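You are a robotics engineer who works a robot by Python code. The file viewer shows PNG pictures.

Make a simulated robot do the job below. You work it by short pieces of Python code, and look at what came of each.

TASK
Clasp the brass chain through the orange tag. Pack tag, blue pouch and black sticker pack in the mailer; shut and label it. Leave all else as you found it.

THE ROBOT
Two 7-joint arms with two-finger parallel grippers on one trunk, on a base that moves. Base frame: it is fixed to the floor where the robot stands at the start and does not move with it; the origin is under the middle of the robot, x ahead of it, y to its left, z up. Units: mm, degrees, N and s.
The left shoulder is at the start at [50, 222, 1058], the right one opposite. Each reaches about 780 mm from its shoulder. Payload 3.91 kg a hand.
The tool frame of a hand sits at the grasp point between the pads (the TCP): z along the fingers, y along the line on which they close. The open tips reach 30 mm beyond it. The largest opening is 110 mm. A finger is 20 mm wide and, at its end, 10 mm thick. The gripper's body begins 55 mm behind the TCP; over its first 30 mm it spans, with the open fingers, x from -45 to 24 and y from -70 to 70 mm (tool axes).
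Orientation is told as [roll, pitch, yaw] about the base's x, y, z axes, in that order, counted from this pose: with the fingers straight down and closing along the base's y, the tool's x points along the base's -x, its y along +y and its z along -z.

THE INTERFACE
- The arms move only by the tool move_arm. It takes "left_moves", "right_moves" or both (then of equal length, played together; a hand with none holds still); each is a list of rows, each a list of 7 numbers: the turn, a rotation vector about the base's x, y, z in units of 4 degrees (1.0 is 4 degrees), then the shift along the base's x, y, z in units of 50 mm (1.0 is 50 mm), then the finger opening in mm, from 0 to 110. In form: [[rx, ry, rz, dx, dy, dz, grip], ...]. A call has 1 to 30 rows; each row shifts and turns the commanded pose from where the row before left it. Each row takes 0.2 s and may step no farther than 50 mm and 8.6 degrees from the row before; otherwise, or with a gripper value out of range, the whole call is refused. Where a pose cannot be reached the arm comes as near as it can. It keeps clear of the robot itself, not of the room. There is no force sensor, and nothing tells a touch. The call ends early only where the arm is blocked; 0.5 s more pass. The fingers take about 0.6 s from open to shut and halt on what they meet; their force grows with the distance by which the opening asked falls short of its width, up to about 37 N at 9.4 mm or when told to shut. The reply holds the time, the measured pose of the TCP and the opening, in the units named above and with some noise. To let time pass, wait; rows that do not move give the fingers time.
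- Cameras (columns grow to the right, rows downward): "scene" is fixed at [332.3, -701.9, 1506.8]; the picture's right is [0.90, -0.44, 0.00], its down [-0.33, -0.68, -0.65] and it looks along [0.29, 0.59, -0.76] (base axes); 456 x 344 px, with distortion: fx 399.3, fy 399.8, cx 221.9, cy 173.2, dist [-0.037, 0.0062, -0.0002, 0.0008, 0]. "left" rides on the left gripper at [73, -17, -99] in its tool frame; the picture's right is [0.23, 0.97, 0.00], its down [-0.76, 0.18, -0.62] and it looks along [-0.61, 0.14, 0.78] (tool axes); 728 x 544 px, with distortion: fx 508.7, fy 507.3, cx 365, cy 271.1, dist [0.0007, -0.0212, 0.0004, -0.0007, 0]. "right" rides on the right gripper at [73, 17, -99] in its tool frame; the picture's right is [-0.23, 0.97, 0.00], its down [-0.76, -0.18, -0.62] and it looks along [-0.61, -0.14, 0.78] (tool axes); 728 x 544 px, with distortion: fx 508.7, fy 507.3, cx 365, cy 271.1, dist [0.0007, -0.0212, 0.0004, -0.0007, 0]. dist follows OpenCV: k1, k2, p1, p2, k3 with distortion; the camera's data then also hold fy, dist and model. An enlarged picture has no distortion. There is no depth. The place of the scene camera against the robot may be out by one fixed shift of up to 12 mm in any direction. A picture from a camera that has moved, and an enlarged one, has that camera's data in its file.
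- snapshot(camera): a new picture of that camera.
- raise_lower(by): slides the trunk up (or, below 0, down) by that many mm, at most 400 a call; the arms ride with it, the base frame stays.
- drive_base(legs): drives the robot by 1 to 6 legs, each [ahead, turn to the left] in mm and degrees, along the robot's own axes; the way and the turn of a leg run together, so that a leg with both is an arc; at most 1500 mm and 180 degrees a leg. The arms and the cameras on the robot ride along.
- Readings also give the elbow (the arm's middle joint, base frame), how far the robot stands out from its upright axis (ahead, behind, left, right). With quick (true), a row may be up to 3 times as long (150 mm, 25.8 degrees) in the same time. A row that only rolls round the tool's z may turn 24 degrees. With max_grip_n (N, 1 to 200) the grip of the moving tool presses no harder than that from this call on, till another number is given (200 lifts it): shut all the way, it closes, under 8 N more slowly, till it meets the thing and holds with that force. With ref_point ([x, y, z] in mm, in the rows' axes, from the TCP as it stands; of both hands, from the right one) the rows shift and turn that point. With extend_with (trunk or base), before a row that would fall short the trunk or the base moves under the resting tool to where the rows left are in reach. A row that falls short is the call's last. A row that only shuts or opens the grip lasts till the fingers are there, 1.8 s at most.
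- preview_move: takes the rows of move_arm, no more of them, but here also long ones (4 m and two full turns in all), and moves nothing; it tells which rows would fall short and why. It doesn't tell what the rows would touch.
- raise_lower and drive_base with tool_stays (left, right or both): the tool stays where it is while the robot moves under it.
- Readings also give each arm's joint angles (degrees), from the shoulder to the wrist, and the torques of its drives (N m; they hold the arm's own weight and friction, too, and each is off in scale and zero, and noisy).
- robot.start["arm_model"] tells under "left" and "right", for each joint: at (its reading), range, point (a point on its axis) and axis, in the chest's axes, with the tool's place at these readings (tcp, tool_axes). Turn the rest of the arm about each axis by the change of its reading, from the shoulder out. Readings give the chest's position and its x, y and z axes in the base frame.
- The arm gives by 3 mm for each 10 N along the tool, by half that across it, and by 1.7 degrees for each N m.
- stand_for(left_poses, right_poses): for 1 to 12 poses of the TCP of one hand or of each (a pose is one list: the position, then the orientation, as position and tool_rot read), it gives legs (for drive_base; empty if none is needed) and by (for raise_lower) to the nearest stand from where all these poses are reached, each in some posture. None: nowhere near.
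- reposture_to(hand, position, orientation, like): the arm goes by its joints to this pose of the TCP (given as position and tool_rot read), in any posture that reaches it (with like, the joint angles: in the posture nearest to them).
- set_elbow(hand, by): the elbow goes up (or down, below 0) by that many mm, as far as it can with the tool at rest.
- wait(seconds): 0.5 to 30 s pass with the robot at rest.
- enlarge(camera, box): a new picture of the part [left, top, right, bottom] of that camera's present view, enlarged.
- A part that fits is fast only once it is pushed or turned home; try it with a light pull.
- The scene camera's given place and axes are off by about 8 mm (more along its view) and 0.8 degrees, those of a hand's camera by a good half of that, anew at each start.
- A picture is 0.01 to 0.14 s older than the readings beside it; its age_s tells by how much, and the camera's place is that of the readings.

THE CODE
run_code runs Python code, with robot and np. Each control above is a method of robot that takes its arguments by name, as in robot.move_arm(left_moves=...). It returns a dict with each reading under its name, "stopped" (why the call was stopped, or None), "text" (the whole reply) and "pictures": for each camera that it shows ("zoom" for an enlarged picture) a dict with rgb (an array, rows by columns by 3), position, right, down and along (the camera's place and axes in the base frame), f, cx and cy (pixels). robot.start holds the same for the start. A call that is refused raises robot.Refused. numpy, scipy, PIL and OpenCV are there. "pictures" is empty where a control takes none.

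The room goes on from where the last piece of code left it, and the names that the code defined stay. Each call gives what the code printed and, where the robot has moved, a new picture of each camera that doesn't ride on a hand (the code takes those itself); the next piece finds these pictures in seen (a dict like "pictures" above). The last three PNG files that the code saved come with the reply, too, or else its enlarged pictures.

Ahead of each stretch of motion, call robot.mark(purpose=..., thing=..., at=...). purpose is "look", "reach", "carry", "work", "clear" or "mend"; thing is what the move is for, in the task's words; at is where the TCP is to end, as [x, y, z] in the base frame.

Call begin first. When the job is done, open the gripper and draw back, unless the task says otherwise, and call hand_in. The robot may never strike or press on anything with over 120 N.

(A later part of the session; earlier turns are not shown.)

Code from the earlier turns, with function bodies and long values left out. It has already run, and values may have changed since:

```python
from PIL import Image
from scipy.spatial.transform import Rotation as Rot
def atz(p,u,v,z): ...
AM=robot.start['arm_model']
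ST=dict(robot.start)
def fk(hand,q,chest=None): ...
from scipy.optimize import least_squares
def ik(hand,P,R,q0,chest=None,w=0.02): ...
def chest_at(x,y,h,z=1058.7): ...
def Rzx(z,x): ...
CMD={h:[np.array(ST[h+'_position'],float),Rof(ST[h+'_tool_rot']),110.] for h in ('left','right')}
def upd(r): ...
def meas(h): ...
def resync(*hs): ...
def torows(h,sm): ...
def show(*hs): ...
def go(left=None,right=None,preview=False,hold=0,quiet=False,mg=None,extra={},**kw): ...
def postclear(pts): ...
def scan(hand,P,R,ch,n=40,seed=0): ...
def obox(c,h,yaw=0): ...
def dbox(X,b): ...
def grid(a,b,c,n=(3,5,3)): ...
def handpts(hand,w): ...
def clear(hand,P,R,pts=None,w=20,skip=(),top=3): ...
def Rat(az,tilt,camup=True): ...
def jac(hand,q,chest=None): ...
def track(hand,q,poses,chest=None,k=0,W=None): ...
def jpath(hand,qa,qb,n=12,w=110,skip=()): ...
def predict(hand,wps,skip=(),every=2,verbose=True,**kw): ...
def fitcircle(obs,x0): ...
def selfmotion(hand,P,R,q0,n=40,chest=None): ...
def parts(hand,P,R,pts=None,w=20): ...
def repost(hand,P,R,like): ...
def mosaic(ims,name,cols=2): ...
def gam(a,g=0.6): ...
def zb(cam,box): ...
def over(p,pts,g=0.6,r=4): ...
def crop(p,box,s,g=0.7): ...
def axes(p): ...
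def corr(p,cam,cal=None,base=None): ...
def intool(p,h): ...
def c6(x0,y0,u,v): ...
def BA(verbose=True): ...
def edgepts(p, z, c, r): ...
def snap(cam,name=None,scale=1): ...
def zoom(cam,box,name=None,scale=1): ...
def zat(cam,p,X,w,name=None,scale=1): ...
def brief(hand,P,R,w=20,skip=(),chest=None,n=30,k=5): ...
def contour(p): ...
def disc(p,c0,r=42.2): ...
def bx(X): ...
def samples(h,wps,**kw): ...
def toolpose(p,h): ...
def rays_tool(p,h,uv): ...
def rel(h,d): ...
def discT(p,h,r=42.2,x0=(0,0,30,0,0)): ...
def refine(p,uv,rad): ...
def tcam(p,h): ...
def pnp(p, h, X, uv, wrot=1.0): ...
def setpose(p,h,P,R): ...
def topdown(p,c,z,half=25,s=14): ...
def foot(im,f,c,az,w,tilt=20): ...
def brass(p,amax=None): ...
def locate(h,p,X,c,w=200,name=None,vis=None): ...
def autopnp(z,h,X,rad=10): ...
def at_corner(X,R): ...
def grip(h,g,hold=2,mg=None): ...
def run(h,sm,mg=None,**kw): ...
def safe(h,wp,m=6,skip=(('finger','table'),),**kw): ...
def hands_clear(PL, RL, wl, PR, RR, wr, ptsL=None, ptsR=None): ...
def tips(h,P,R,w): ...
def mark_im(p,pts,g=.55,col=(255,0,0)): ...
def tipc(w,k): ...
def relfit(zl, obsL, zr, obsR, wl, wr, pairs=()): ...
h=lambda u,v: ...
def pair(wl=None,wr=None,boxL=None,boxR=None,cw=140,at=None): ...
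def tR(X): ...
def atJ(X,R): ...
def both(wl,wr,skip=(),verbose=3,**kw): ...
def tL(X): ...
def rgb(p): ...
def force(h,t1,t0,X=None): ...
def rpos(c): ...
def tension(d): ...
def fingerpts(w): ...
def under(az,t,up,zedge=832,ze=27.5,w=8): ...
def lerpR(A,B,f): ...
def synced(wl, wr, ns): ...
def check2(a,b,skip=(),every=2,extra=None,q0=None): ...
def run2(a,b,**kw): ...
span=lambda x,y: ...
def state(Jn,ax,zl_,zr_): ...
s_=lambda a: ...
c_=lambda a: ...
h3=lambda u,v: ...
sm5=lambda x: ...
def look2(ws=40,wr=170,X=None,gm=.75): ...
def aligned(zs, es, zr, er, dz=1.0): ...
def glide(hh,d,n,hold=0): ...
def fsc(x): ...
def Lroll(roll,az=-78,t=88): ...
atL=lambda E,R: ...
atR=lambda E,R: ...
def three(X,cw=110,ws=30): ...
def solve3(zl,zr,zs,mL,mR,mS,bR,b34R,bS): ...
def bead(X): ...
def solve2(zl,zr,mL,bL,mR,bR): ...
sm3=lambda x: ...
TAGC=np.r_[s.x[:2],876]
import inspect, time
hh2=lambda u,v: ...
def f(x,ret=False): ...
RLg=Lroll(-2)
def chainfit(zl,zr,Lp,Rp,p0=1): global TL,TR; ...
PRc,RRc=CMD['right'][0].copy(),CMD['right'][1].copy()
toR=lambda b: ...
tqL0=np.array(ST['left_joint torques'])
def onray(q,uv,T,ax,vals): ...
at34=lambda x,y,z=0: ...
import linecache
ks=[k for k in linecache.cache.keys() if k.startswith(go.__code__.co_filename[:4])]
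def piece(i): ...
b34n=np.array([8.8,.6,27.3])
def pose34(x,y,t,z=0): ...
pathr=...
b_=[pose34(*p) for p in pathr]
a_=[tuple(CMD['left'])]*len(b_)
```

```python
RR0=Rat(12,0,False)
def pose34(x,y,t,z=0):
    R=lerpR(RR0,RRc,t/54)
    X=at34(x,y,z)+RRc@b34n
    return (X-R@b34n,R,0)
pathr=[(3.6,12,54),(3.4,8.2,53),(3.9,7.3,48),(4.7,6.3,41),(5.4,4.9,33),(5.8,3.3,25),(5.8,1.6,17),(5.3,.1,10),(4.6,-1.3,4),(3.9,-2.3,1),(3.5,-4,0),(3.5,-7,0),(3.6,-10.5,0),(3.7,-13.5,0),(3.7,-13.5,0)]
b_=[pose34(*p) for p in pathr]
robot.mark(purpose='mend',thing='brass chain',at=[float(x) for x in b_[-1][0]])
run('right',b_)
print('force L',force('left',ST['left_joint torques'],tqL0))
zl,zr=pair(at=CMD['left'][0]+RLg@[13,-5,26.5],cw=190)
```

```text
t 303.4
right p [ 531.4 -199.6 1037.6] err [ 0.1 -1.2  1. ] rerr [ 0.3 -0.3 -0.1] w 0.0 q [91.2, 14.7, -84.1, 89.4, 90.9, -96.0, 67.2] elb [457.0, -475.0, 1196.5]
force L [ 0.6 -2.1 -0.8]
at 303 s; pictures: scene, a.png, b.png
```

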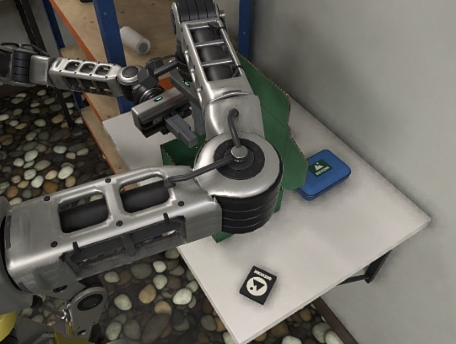

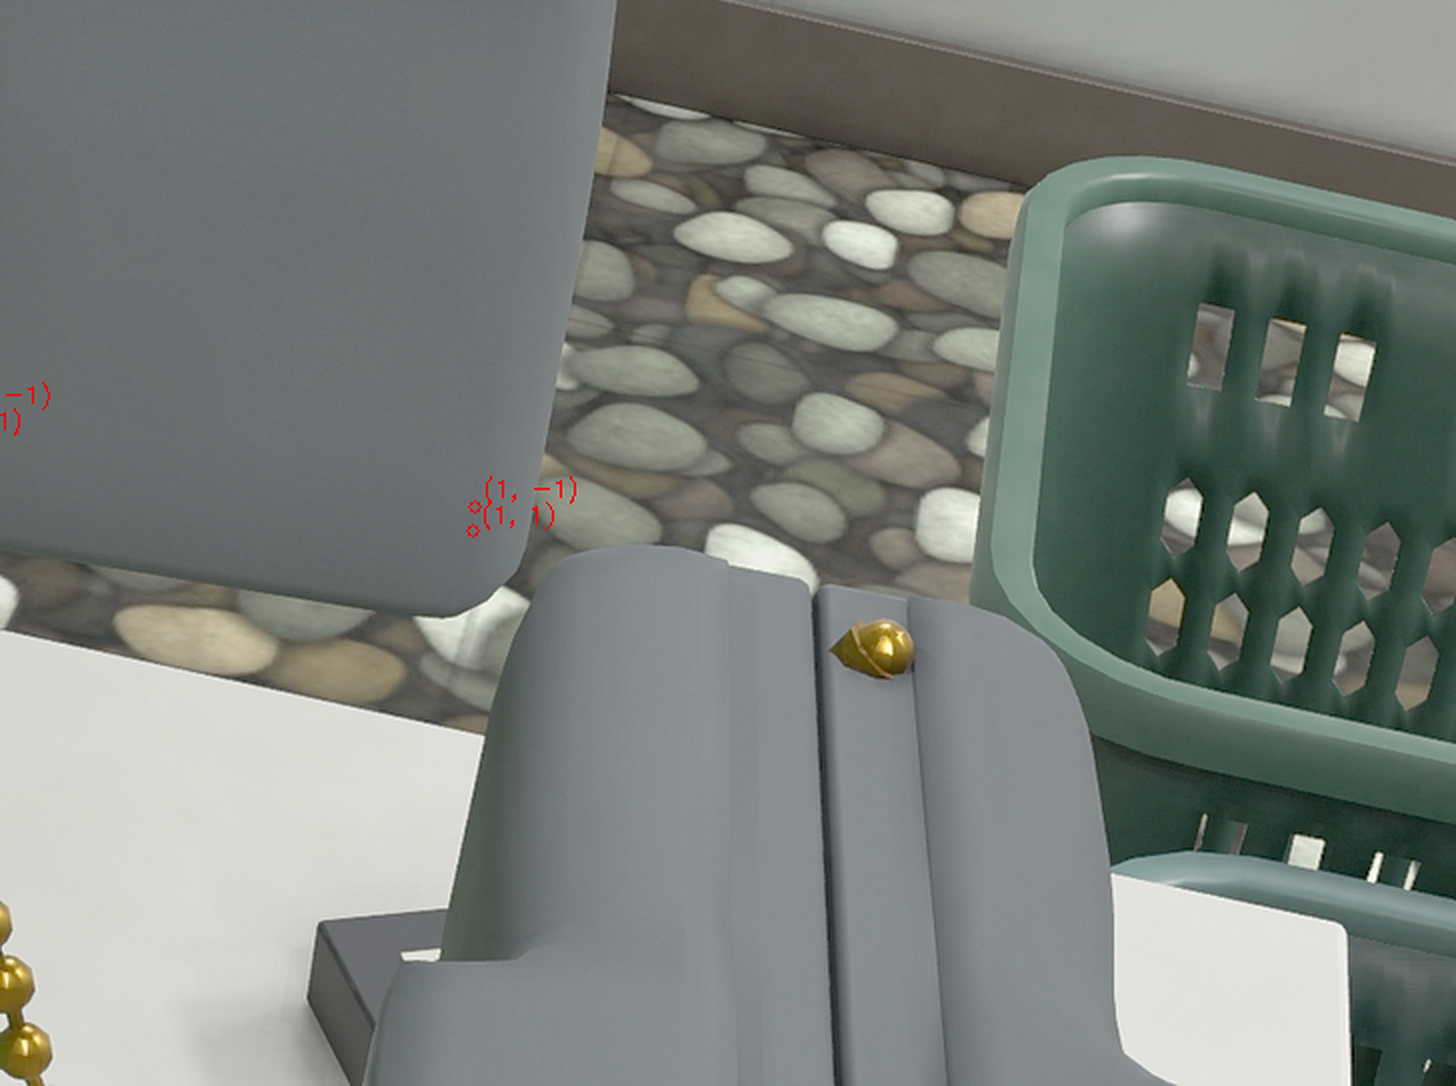

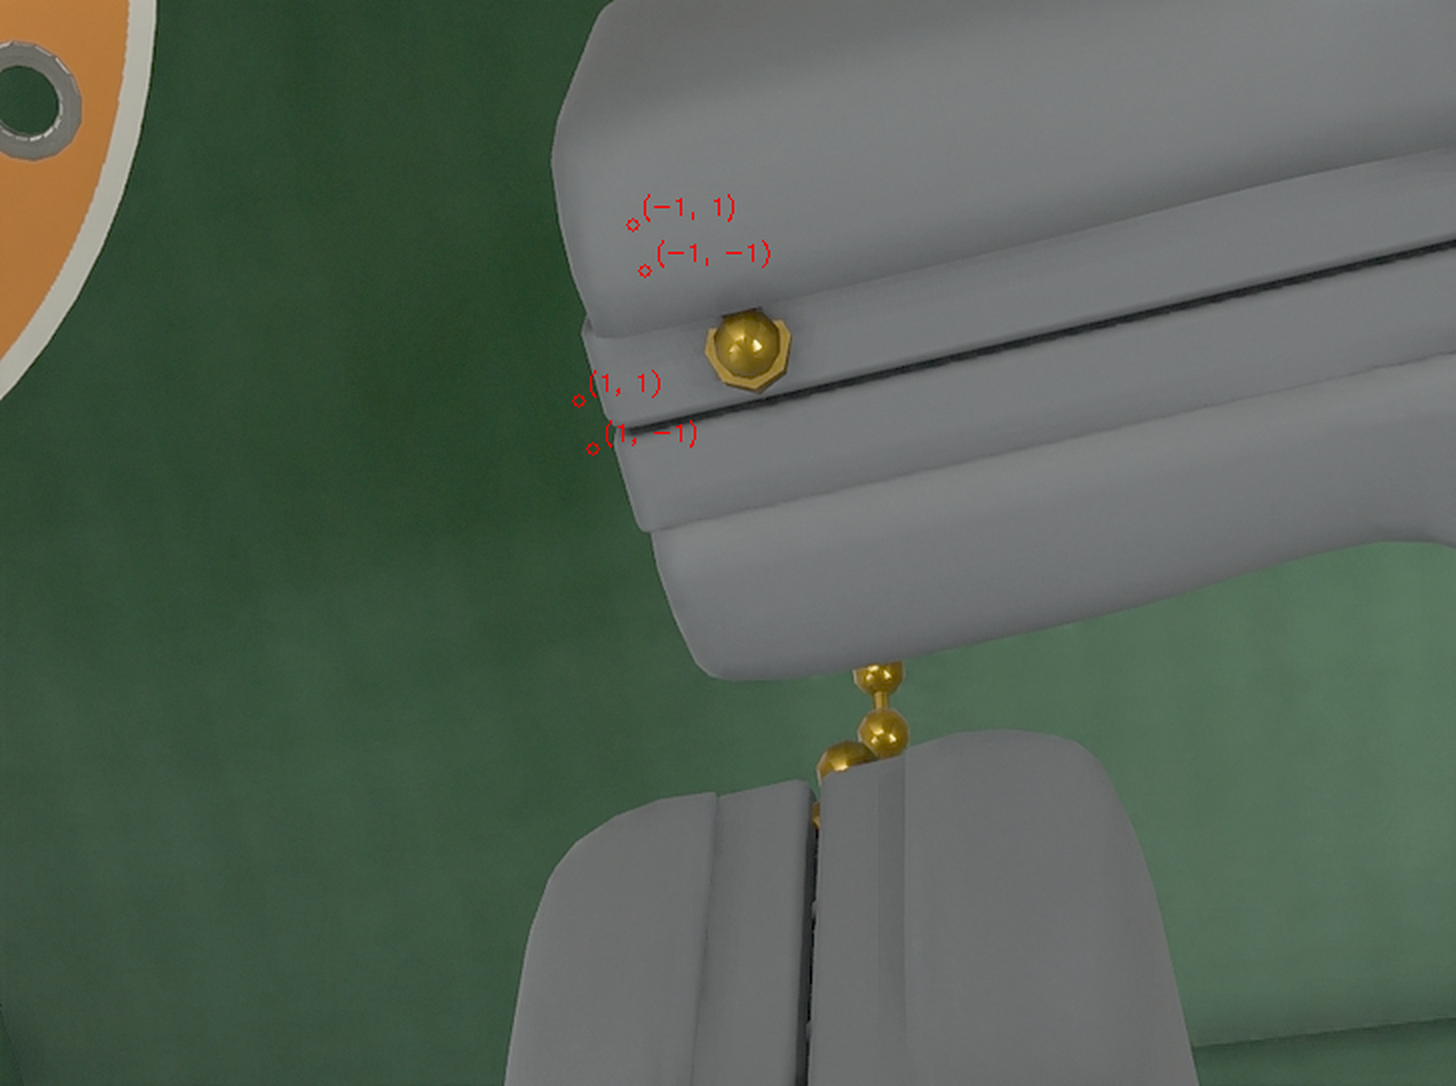

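```python
robot.mark(purpose='mend',thing='brass chain',at=[float(x) for x in CMD['left'][0]])
grip('left',0,1,mg=3)
za=zat('left',snap('left'),CMD['left'][0]+RLg@[11,0,26.5],110,'a.png',2)
zb=zat('right',snap('right'),CMD['left'][0]+RLg@[11,0,26.5],140,'b.png',2)
```

```text
left asked 0 reads 0.0 t 303.9 None
at 304 s; pictures: scene, a.png, b.png
```

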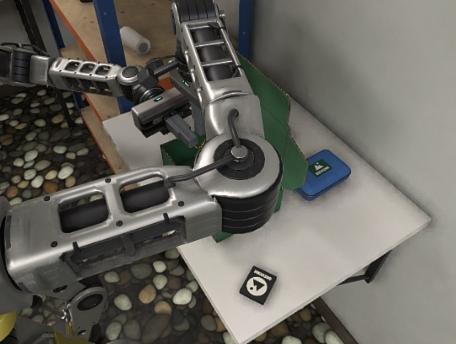

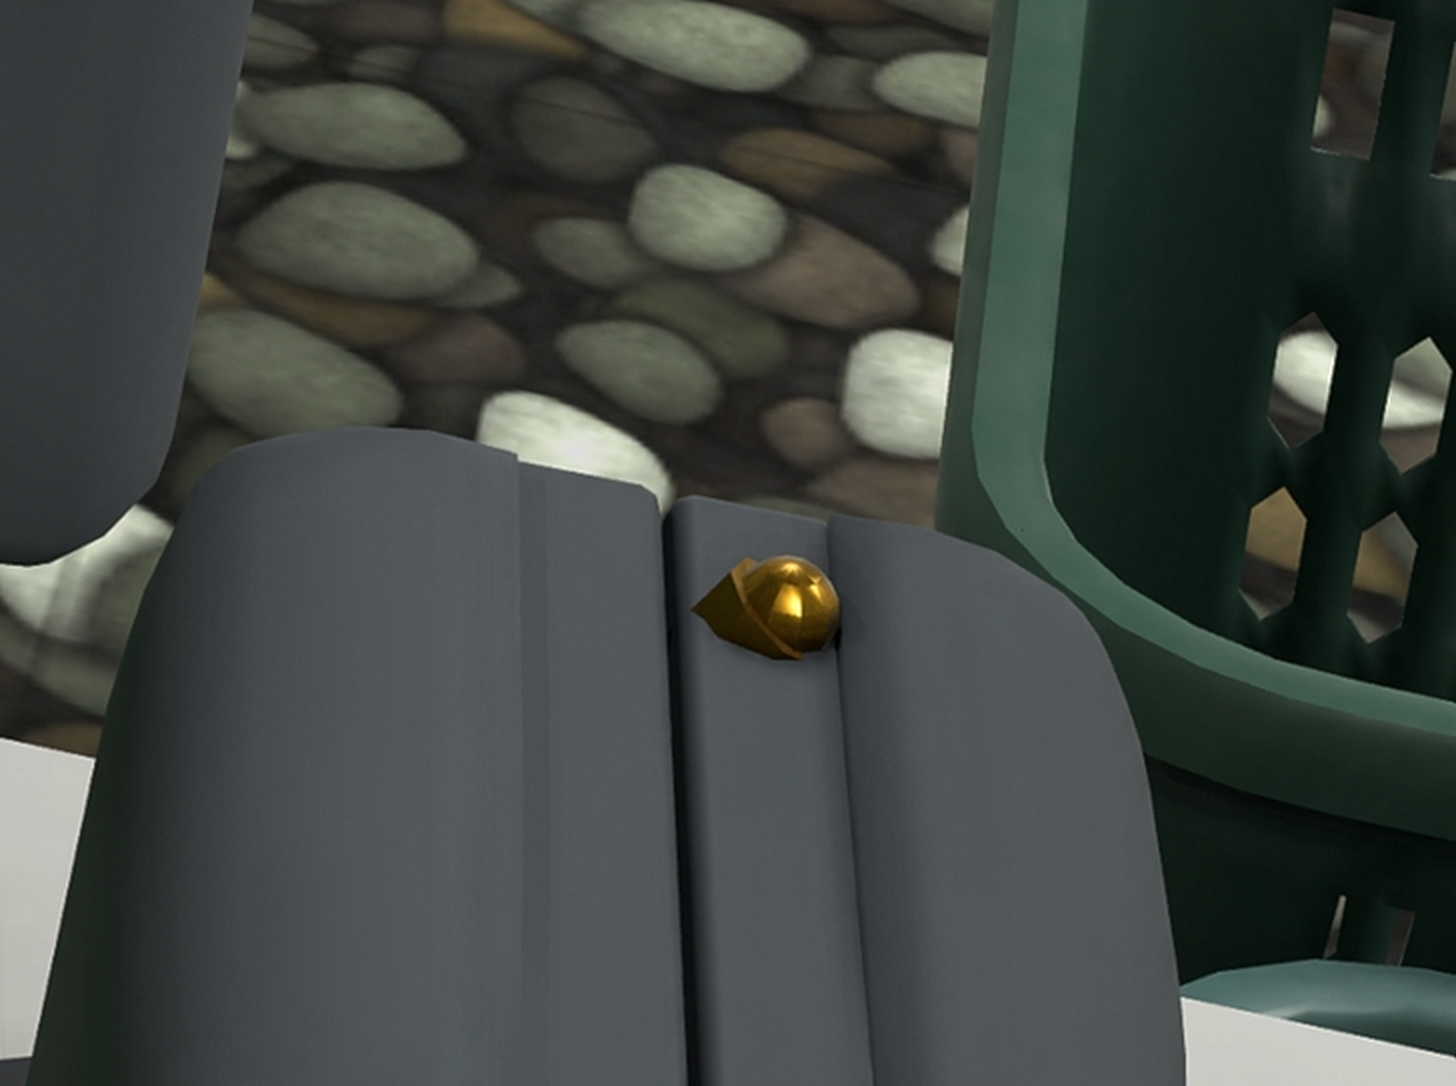

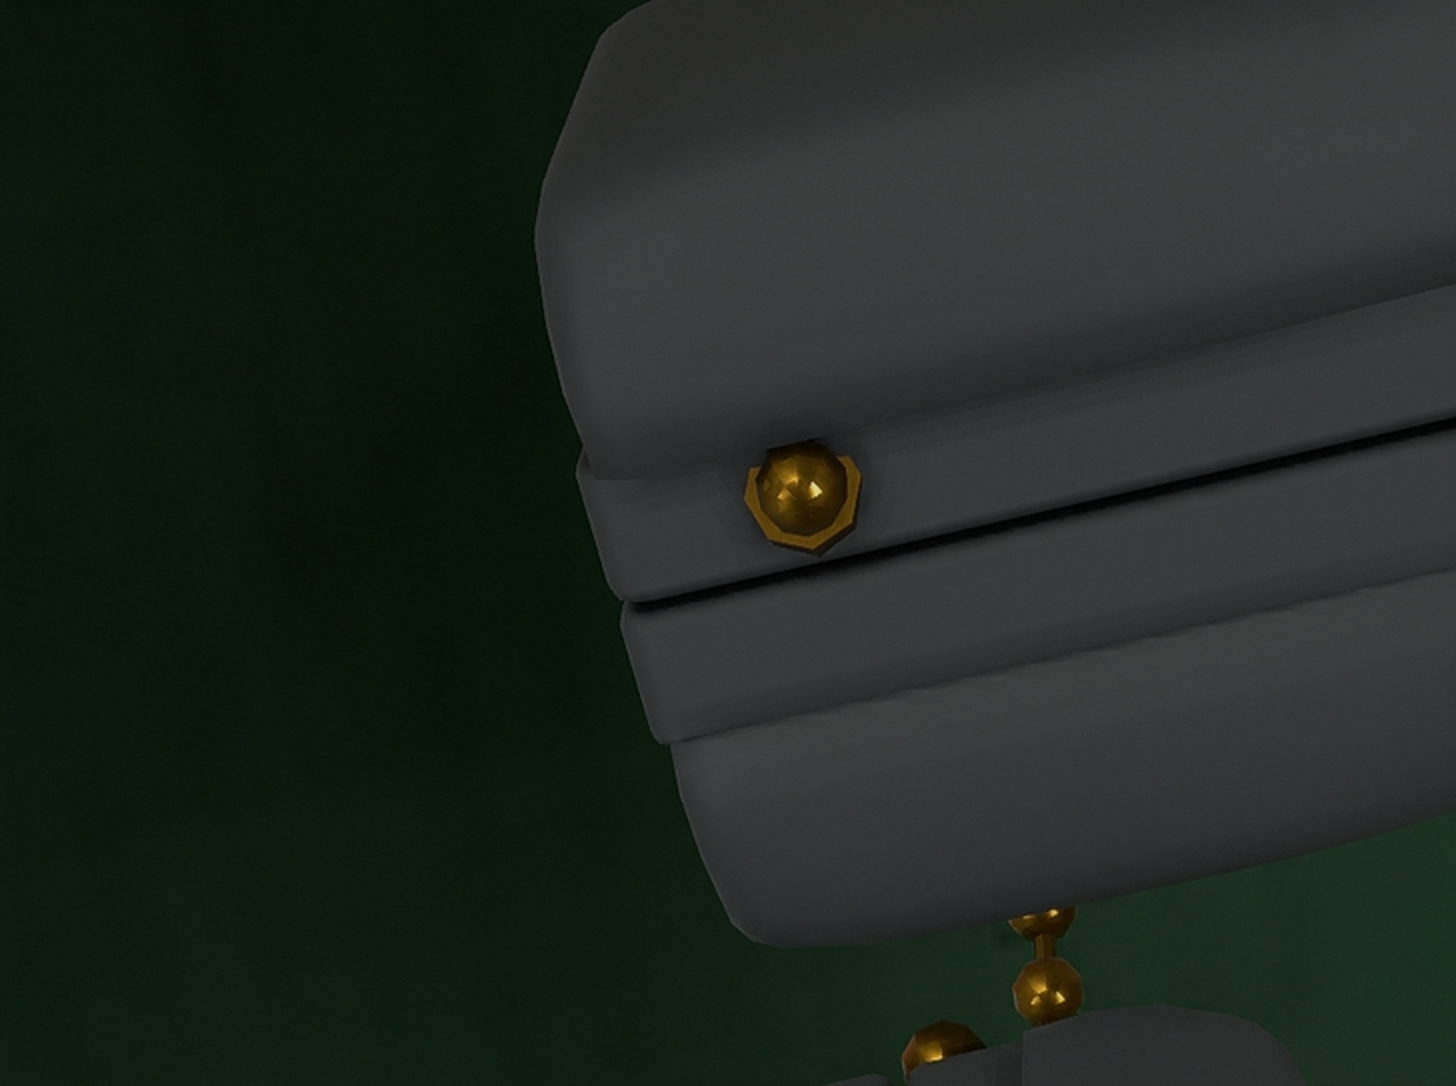

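```python
from PIL import ImageDraw
def montage(ks,name,cols=4,w=364,hh=272,g=.7):
    rows=(len(ks)+cols-1)//cols;M=Image.new('RGB',(cols*w,rows*hh))
    for i,k in enumerate(ks):
        a=np.uint8(255*(np.asarray(globals()[k]['rgb'])/255.)**g)
        im=Image.fromarray(a).resize((w,hh),Image.LANCZOS);ImageDraw.Draw(im).text((4,4),k,fill=(255,0,0));M.paste(im,((i%cols)*w,(i//cols)*hh))
    M.save(name)
montage(['Zc10','Z17','Z17c','Z17d','Z19','Z19b','Z20','Z21','Z22'],'a.png',3,500,374)
montage(['Z22b','Z24','Z25','Za','Zb_','Zc_','Zr','Zl_','Z27'],'b.png',3,500,374)
montage(['Z28','L29','ZR30','Z0L','Z0R','zz'],'c.png',3,500,374)
```

```text
at 304 s; pictures: a.png, b.png, c.png
```

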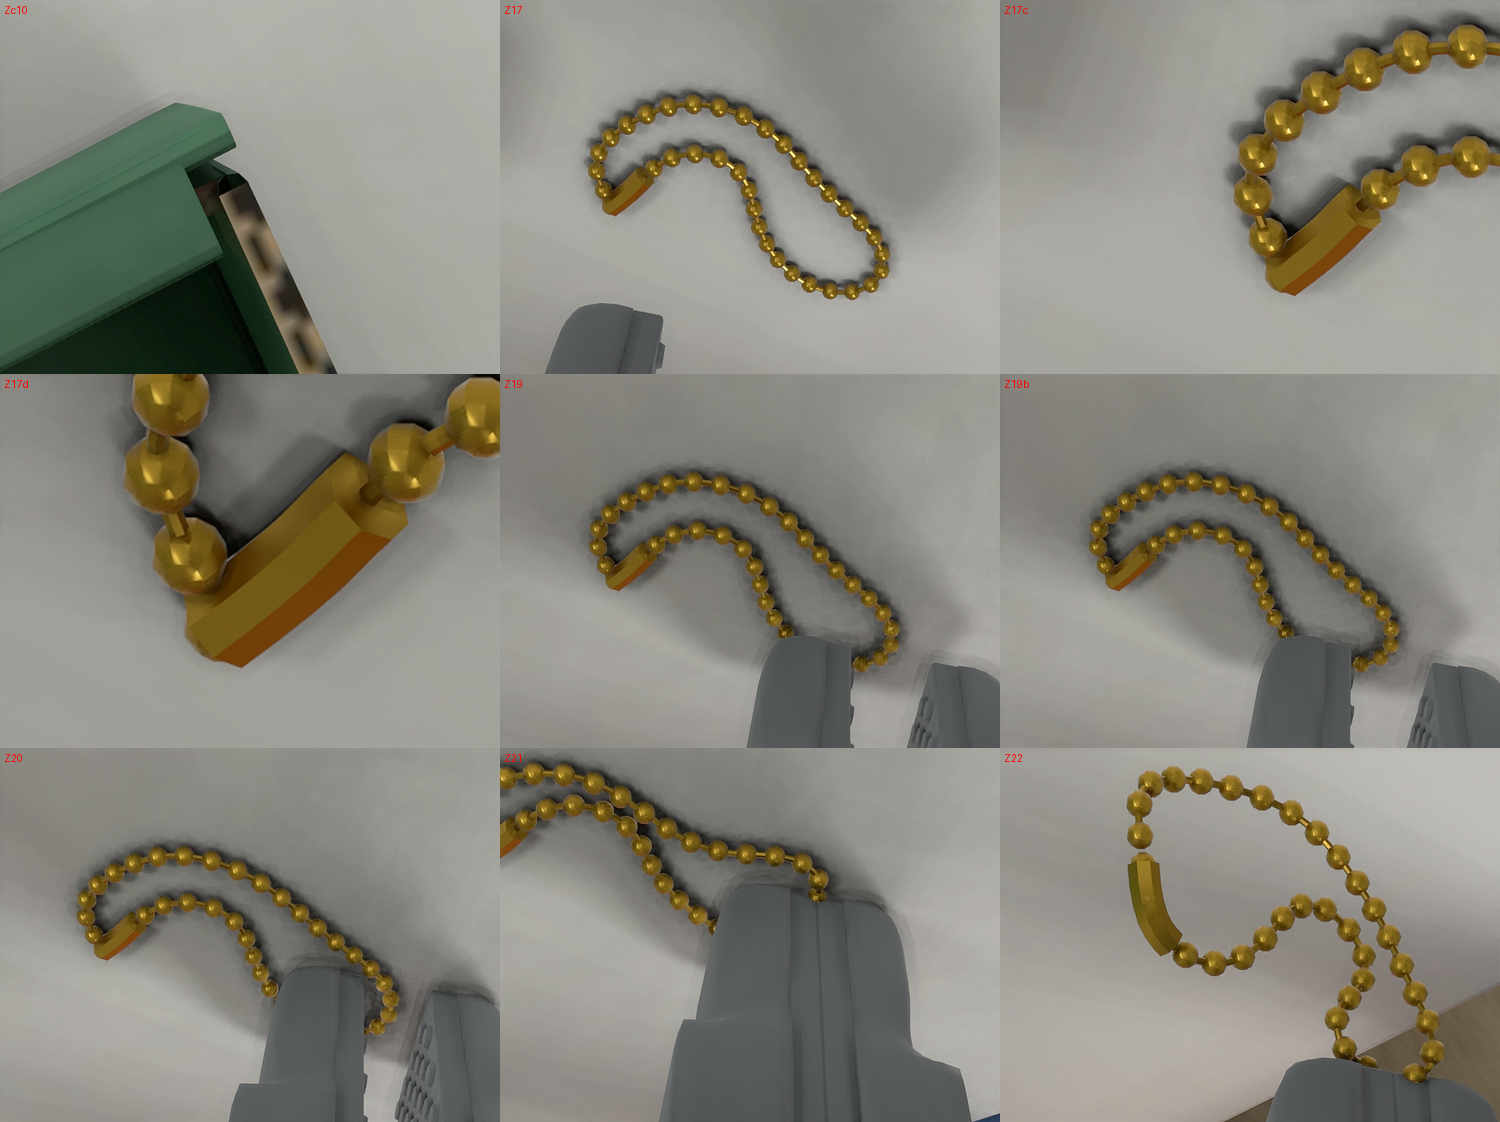

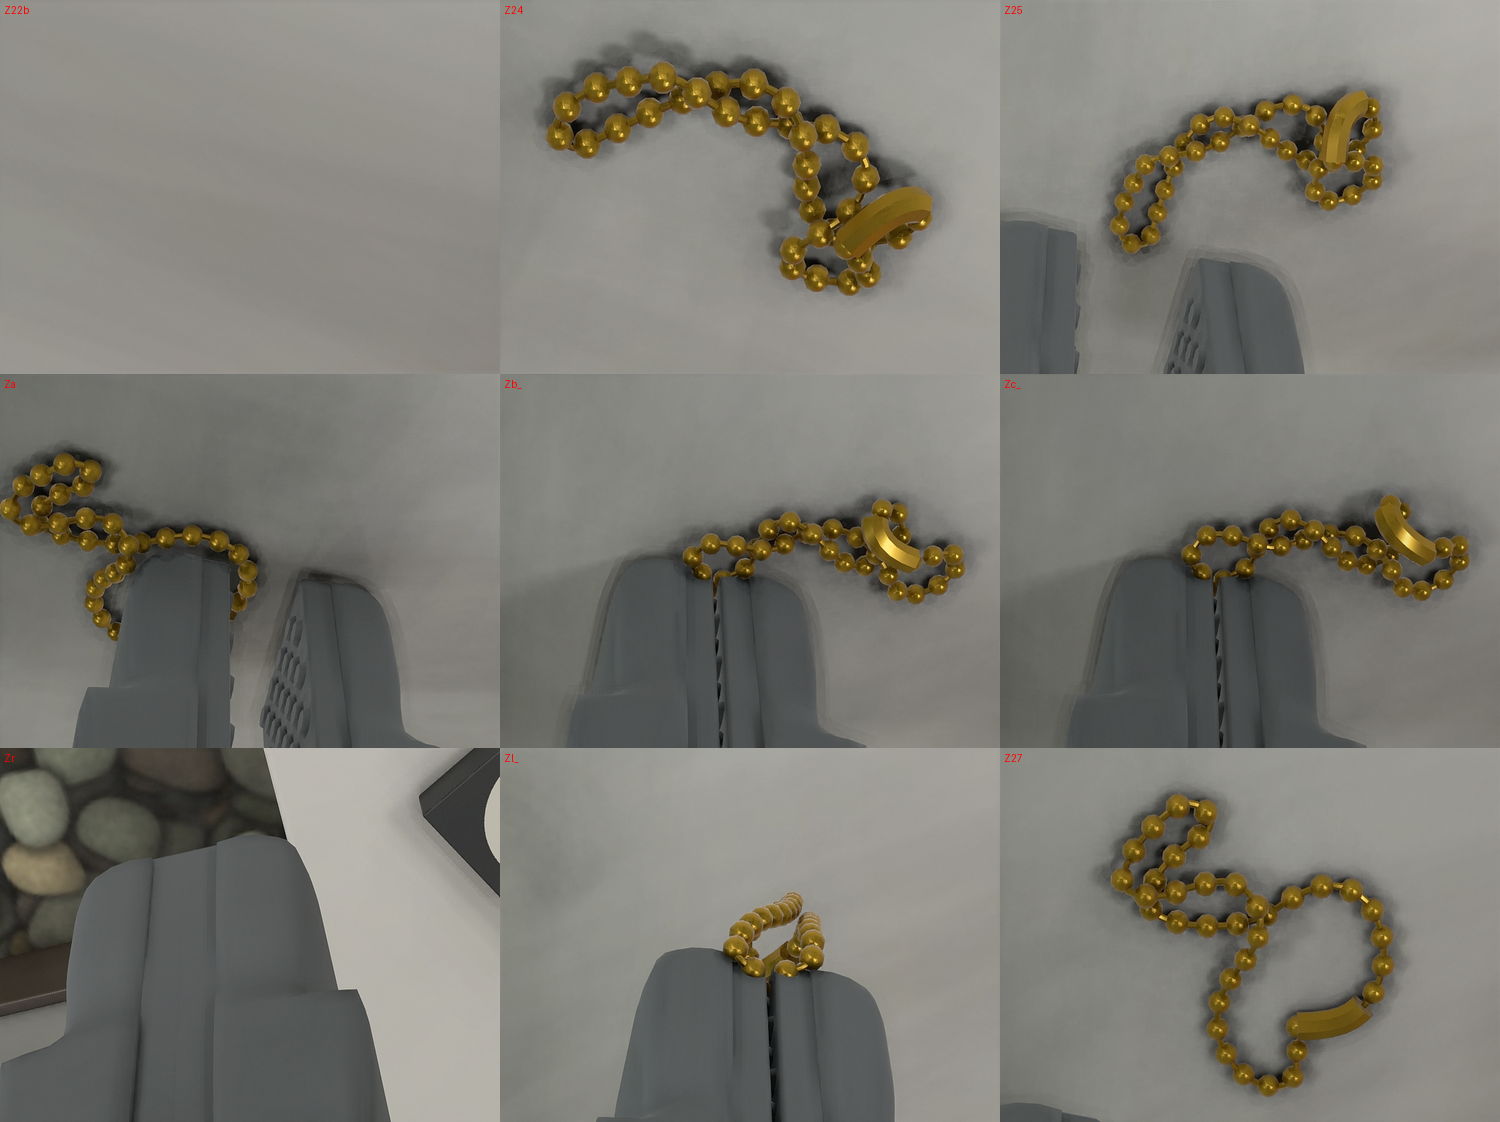

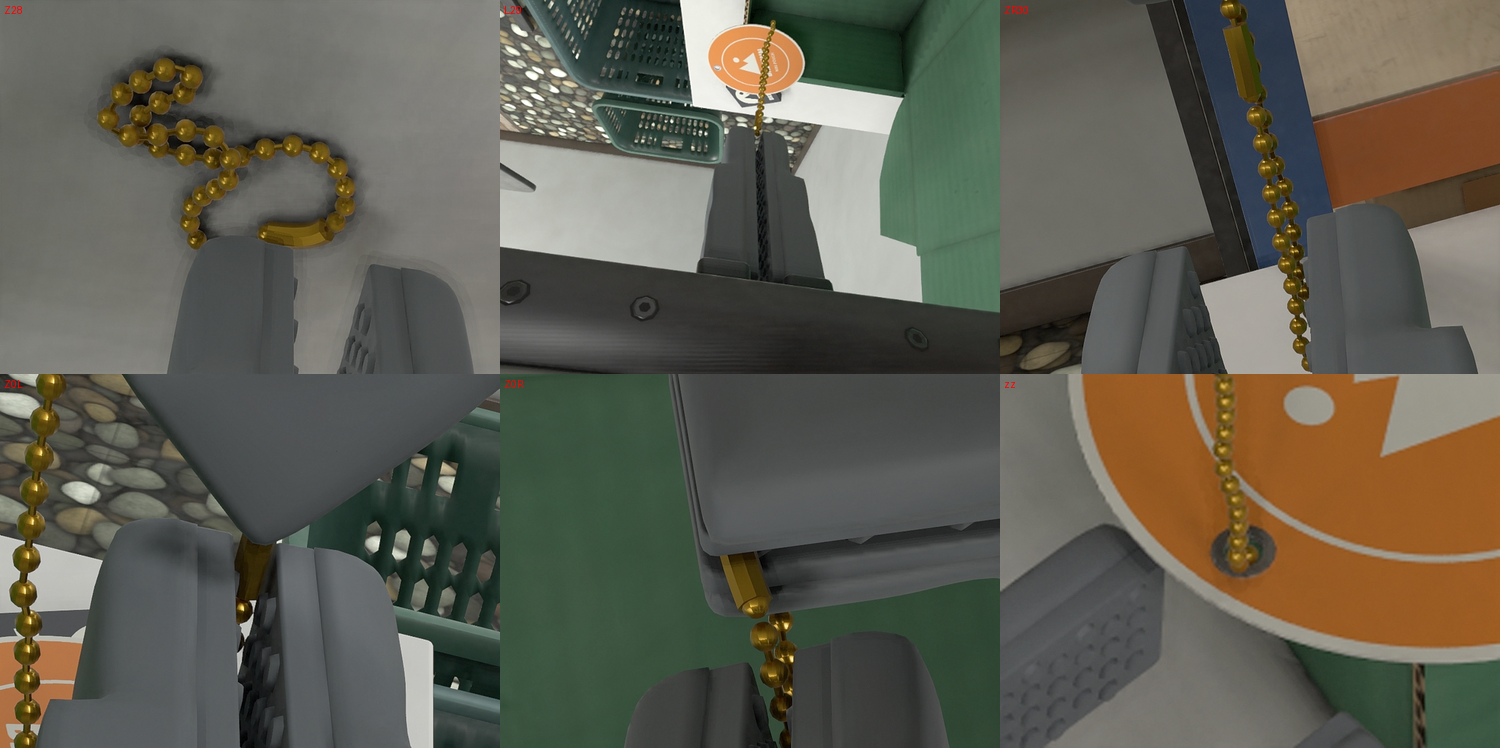

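```python
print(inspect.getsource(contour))
pr=snap('right','a.png',2);pl=snap('left','b.png',2)
Zt=zat('right',pr,TAGC,330,'c.png',2)
print(AM['right']['range'],AM['left']['range'])
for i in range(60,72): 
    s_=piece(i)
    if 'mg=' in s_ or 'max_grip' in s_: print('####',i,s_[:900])
```

```text
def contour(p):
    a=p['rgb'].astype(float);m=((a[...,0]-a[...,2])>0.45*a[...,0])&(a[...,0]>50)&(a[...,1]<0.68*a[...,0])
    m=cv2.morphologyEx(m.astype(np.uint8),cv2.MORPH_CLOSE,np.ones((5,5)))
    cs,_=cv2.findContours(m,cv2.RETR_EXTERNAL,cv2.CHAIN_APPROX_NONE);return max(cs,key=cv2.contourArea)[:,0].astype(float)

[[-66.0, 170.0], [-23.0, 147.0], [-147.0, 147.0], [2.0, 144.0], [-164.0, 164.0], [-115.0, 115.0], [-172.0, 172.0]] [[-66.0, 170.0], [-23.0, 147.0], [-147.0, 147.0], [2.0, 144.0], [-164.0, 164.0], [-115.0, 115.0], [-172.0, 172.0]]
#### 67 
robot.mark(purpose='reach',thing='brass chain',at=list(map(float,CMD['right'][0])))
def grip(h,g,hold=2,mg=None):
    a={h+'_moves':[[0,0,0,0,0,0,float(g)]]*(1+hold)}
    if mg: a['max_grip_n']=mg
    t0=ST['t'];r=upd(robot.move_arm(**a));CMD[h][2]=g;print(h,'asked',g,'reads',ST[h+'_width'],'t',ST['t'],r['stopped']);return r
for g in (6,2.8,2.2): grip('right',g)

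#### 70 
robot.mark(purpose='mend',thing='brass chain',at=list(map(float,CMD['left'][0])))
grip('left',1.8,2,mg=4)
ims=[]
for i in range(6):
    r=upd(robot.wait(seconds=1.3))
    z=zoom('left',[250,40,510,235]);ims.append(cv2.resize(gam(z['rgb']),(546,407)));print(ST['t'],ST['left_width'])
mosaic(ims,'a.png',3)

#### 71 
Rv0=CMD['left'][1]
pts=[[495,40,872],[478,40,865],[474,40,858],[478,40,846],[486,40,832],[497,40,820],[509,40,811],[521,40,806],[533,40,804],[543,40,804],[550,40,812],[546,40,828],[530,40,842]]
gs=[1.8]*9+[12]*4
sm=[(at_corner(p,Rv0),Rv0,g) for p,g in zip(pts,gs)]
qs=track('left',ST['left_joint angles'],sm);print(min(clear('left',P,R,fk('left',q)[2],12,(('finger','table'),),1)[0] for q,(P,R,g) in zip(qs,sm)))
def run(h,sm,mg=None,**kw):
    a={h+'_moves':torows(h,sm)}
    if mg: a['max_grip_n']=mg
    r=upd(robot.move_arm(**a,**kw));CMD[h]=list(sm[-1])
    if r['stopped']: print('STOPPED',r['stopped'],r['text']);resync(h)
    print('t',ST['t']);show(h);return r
at 304 s; pictures: a.png, b.png, c.png
```

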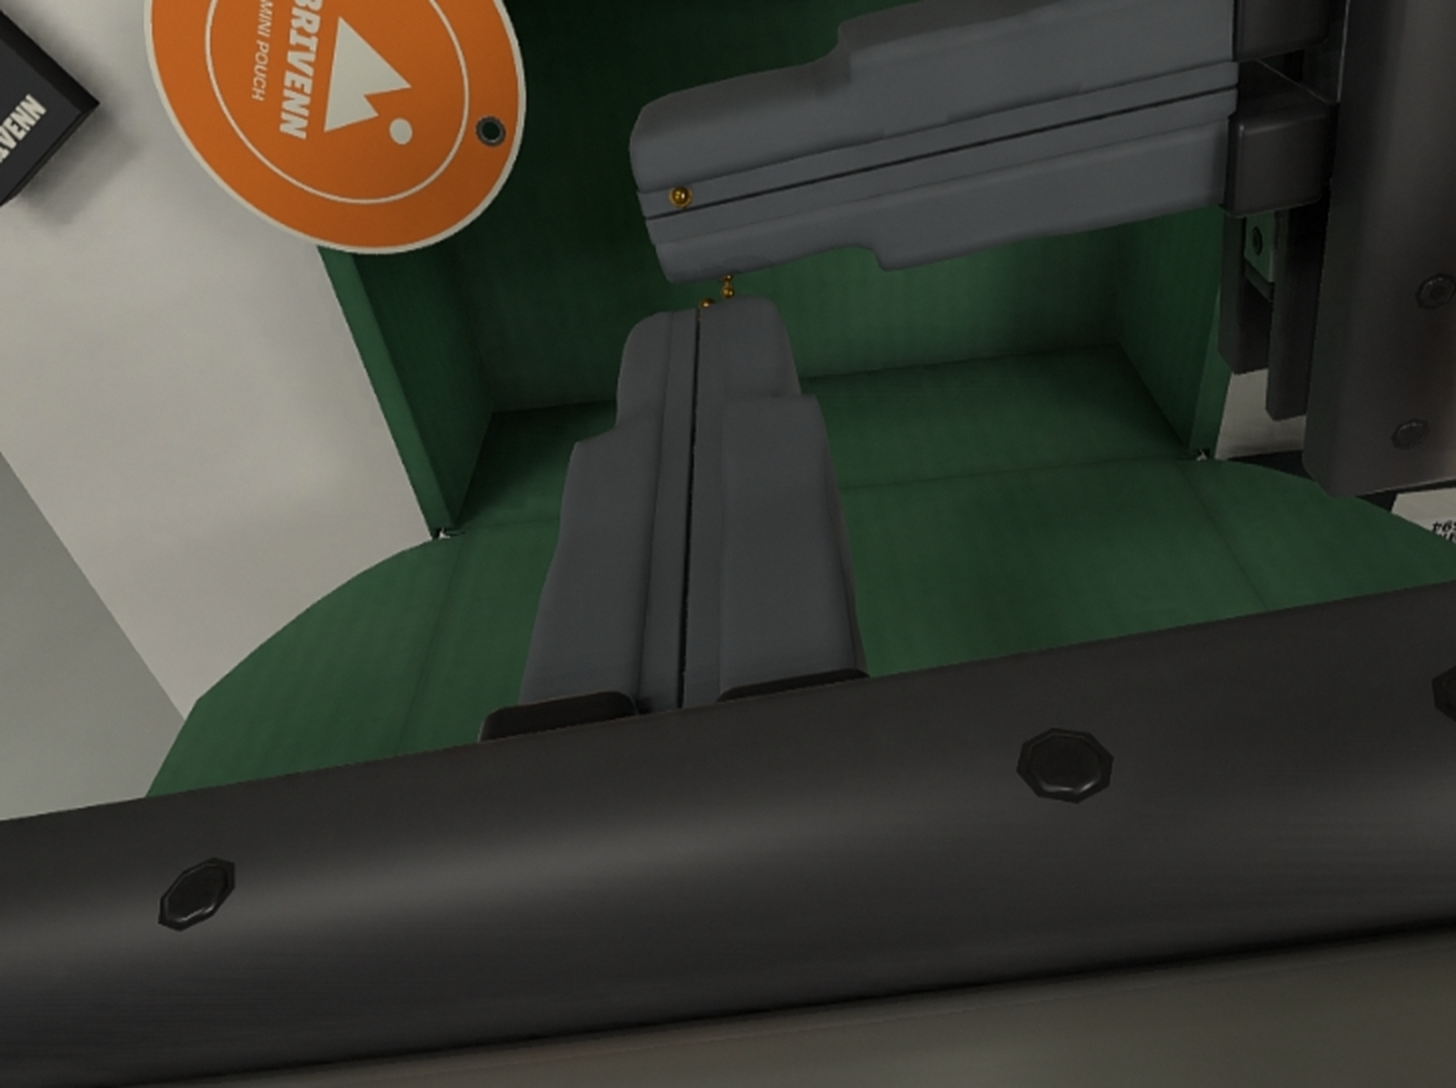

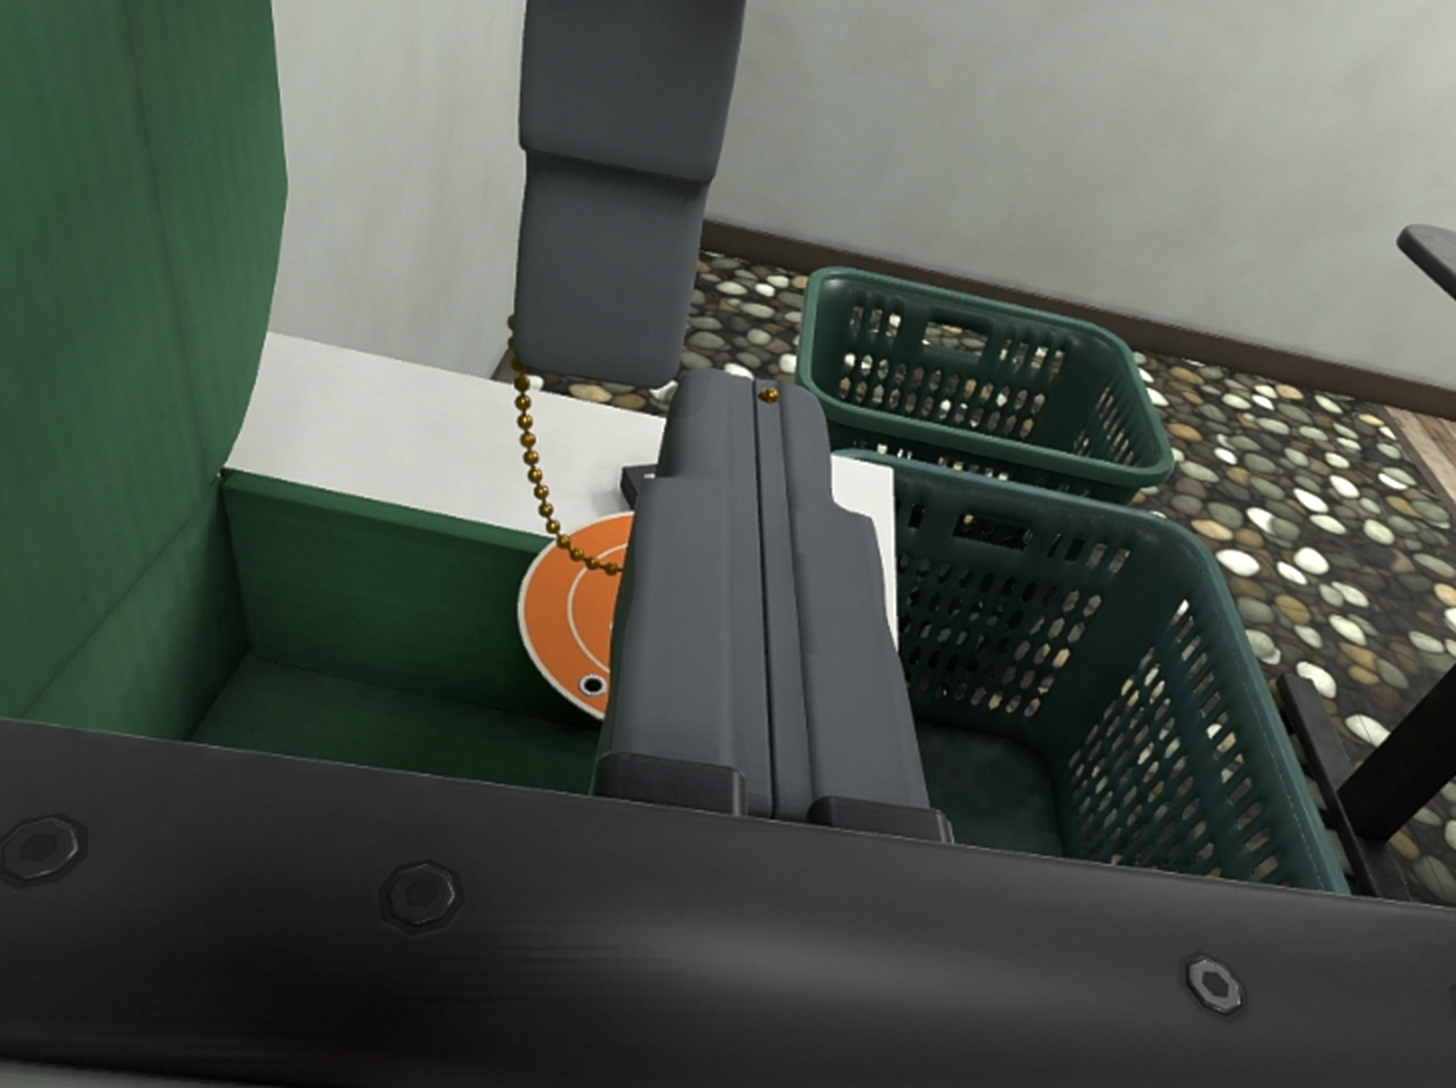

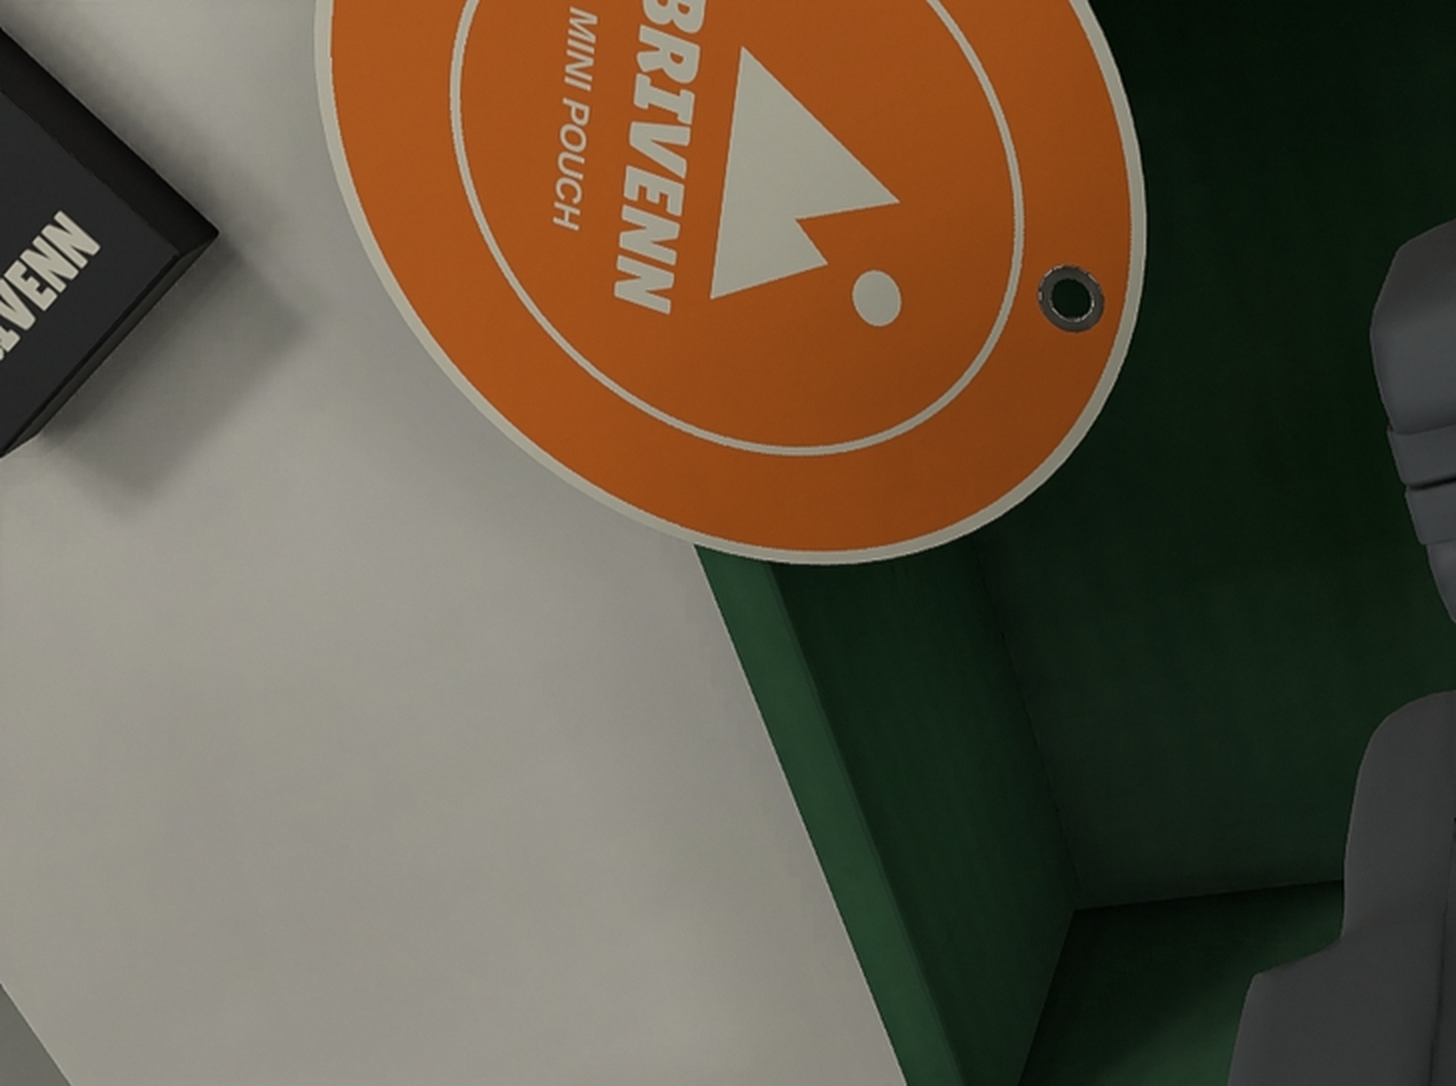

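```python
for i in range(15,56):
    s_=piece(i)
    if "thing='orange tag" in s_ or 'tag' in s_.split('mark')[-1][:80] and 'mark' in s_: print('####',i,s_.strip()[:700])
uv=contour(Zt);uv=uv[uv[:,1]>3][::10]
Xc=np.array([atz(Zt,u,v,876.0) for u,v in uv])
def circ(X):
    s=least_squares(lambda x:np.hypot(X[:,0]-x[0],X[:,1]-x[1])-x[2],[520,-290,42],loss='soft_l1',f_scale=.2);return s.x,np.abs(s.fun).mean()
print(circ(Xc),atz(Zt,*h(1071,298),876.))
print('wall',bx(atz(Zt,*h(695,545),875.)),bx(atz(Zt,*h(768,562),875.)),bx(atz(Zt,*h(905,1083),875.)))
```

```text
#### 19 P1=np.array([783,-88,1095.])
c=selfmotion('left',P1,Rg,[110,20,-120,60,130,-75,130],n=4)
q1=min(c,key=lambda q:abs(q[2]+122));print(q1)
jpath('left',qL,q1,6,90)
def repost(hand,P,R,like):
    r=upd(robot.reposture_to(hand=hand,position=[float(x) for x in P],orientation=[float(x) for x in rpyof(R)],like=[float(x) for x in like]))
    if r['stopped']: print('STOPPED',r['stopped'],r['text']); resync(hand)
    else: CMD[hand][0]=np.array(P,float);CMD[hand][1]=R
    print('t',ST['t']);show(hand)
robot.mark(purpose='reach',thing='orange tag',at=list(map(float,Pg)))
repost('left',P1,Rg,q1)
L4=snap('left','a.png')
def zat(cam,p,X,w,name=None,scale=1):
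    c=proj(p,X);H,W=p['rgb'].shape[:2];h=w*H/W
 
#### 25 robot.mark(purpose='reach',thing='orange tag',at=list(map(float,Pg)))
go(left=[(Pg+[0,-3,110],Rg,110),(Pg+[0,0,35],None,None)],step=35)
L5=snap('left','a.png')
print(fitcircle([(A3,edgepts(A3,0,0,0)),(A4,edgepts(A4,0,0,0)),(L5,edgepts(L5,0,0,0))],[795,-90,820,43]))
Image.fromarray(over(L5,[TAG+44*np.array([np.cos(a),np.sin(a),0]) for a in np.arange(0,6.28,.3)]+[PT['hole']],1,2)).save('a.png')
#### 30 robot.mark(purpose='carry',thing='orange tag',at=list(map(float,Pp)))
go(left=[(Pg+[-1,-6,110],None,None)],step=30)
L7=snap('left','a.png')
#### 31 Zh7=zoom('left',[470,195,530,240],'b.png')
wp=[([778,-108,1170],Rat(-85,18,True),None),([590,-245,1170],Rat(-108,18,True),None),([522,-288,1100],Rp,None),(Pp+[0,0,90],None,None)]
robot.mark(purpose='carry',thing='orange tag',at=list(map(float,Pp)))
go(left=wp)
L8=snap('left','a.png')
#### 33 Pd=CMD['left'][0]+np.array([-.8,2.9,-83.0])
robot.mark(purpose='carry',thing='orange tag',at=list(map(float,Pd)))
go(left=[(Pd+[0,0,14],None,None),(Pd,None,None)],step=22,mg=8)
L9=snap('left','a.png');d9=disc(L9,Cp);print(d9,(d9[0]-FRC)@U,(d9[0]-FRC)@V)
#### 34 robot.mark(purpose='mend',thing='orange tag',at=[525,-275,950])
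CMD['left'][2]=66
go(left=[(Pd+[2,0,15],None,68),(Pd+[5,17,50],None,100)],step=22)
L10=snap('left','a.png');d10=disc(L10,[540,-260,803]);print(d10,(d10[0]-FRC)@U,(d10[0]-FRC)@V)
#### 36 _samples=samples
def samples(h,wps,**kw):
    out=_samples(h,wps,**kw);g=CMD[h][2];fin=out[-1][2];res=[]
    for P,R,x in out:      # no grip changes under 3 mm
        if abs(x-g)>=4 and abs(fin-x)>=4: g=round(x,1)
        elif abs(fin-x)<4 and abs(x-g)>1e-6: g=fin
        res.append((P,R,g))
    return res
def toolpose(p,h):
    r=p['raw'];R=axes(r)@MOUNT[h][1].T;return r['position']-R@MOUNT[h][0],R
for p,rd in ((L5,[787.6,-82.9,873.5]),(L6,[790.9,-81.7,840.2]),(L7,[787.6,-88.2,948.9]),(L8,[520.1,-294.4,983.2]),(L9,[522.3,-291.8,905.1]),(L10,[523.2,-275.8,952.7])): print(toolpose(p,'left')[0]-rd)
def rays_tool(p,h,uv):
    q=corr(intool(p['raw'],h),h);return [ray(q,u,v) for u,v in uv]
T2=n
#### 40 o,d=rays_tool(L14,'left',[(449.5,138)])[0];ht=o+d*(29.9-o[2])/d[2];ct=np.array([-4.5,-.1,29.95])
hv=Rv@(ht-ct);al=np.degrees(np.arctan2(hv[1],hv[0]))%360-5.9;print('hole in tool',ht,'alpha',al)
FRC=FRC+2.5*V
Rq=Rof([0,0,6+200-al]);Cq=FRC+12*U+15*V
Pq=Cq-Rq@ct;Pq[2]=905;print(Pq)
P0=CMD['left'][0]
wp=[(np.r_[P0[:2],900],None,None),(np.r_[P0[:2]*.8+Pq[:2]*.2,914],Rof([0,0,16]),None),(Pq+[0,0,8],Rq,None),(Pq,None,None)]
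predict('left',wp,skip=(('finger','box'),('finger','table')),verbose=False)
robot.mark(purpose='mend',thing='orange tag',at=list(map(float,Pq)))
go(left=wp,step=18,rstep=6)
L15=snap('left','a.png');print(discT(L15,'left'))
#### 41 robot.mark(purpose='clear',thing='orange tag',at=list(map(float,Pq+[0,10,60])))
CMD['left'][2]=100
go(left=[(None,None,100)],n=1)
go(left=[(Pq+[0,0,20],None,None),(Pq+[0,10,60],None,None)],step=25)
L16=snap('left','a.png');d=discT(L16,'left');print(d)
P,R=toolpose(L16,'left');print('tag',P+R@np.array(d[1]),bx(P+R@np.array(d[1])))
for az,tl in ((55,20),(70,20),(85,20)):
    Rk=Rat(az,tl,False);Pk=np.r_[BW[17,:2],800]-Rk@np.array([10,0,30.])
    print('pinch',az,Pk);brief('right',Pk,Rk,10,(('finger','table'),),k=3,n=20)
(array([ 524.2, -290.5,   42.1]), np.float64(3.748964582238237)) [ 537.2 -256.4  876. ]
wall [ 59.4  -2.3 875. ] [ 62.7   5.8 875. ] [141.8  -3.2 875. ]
at 304 s; pictures: none, as the robot has not moved
```

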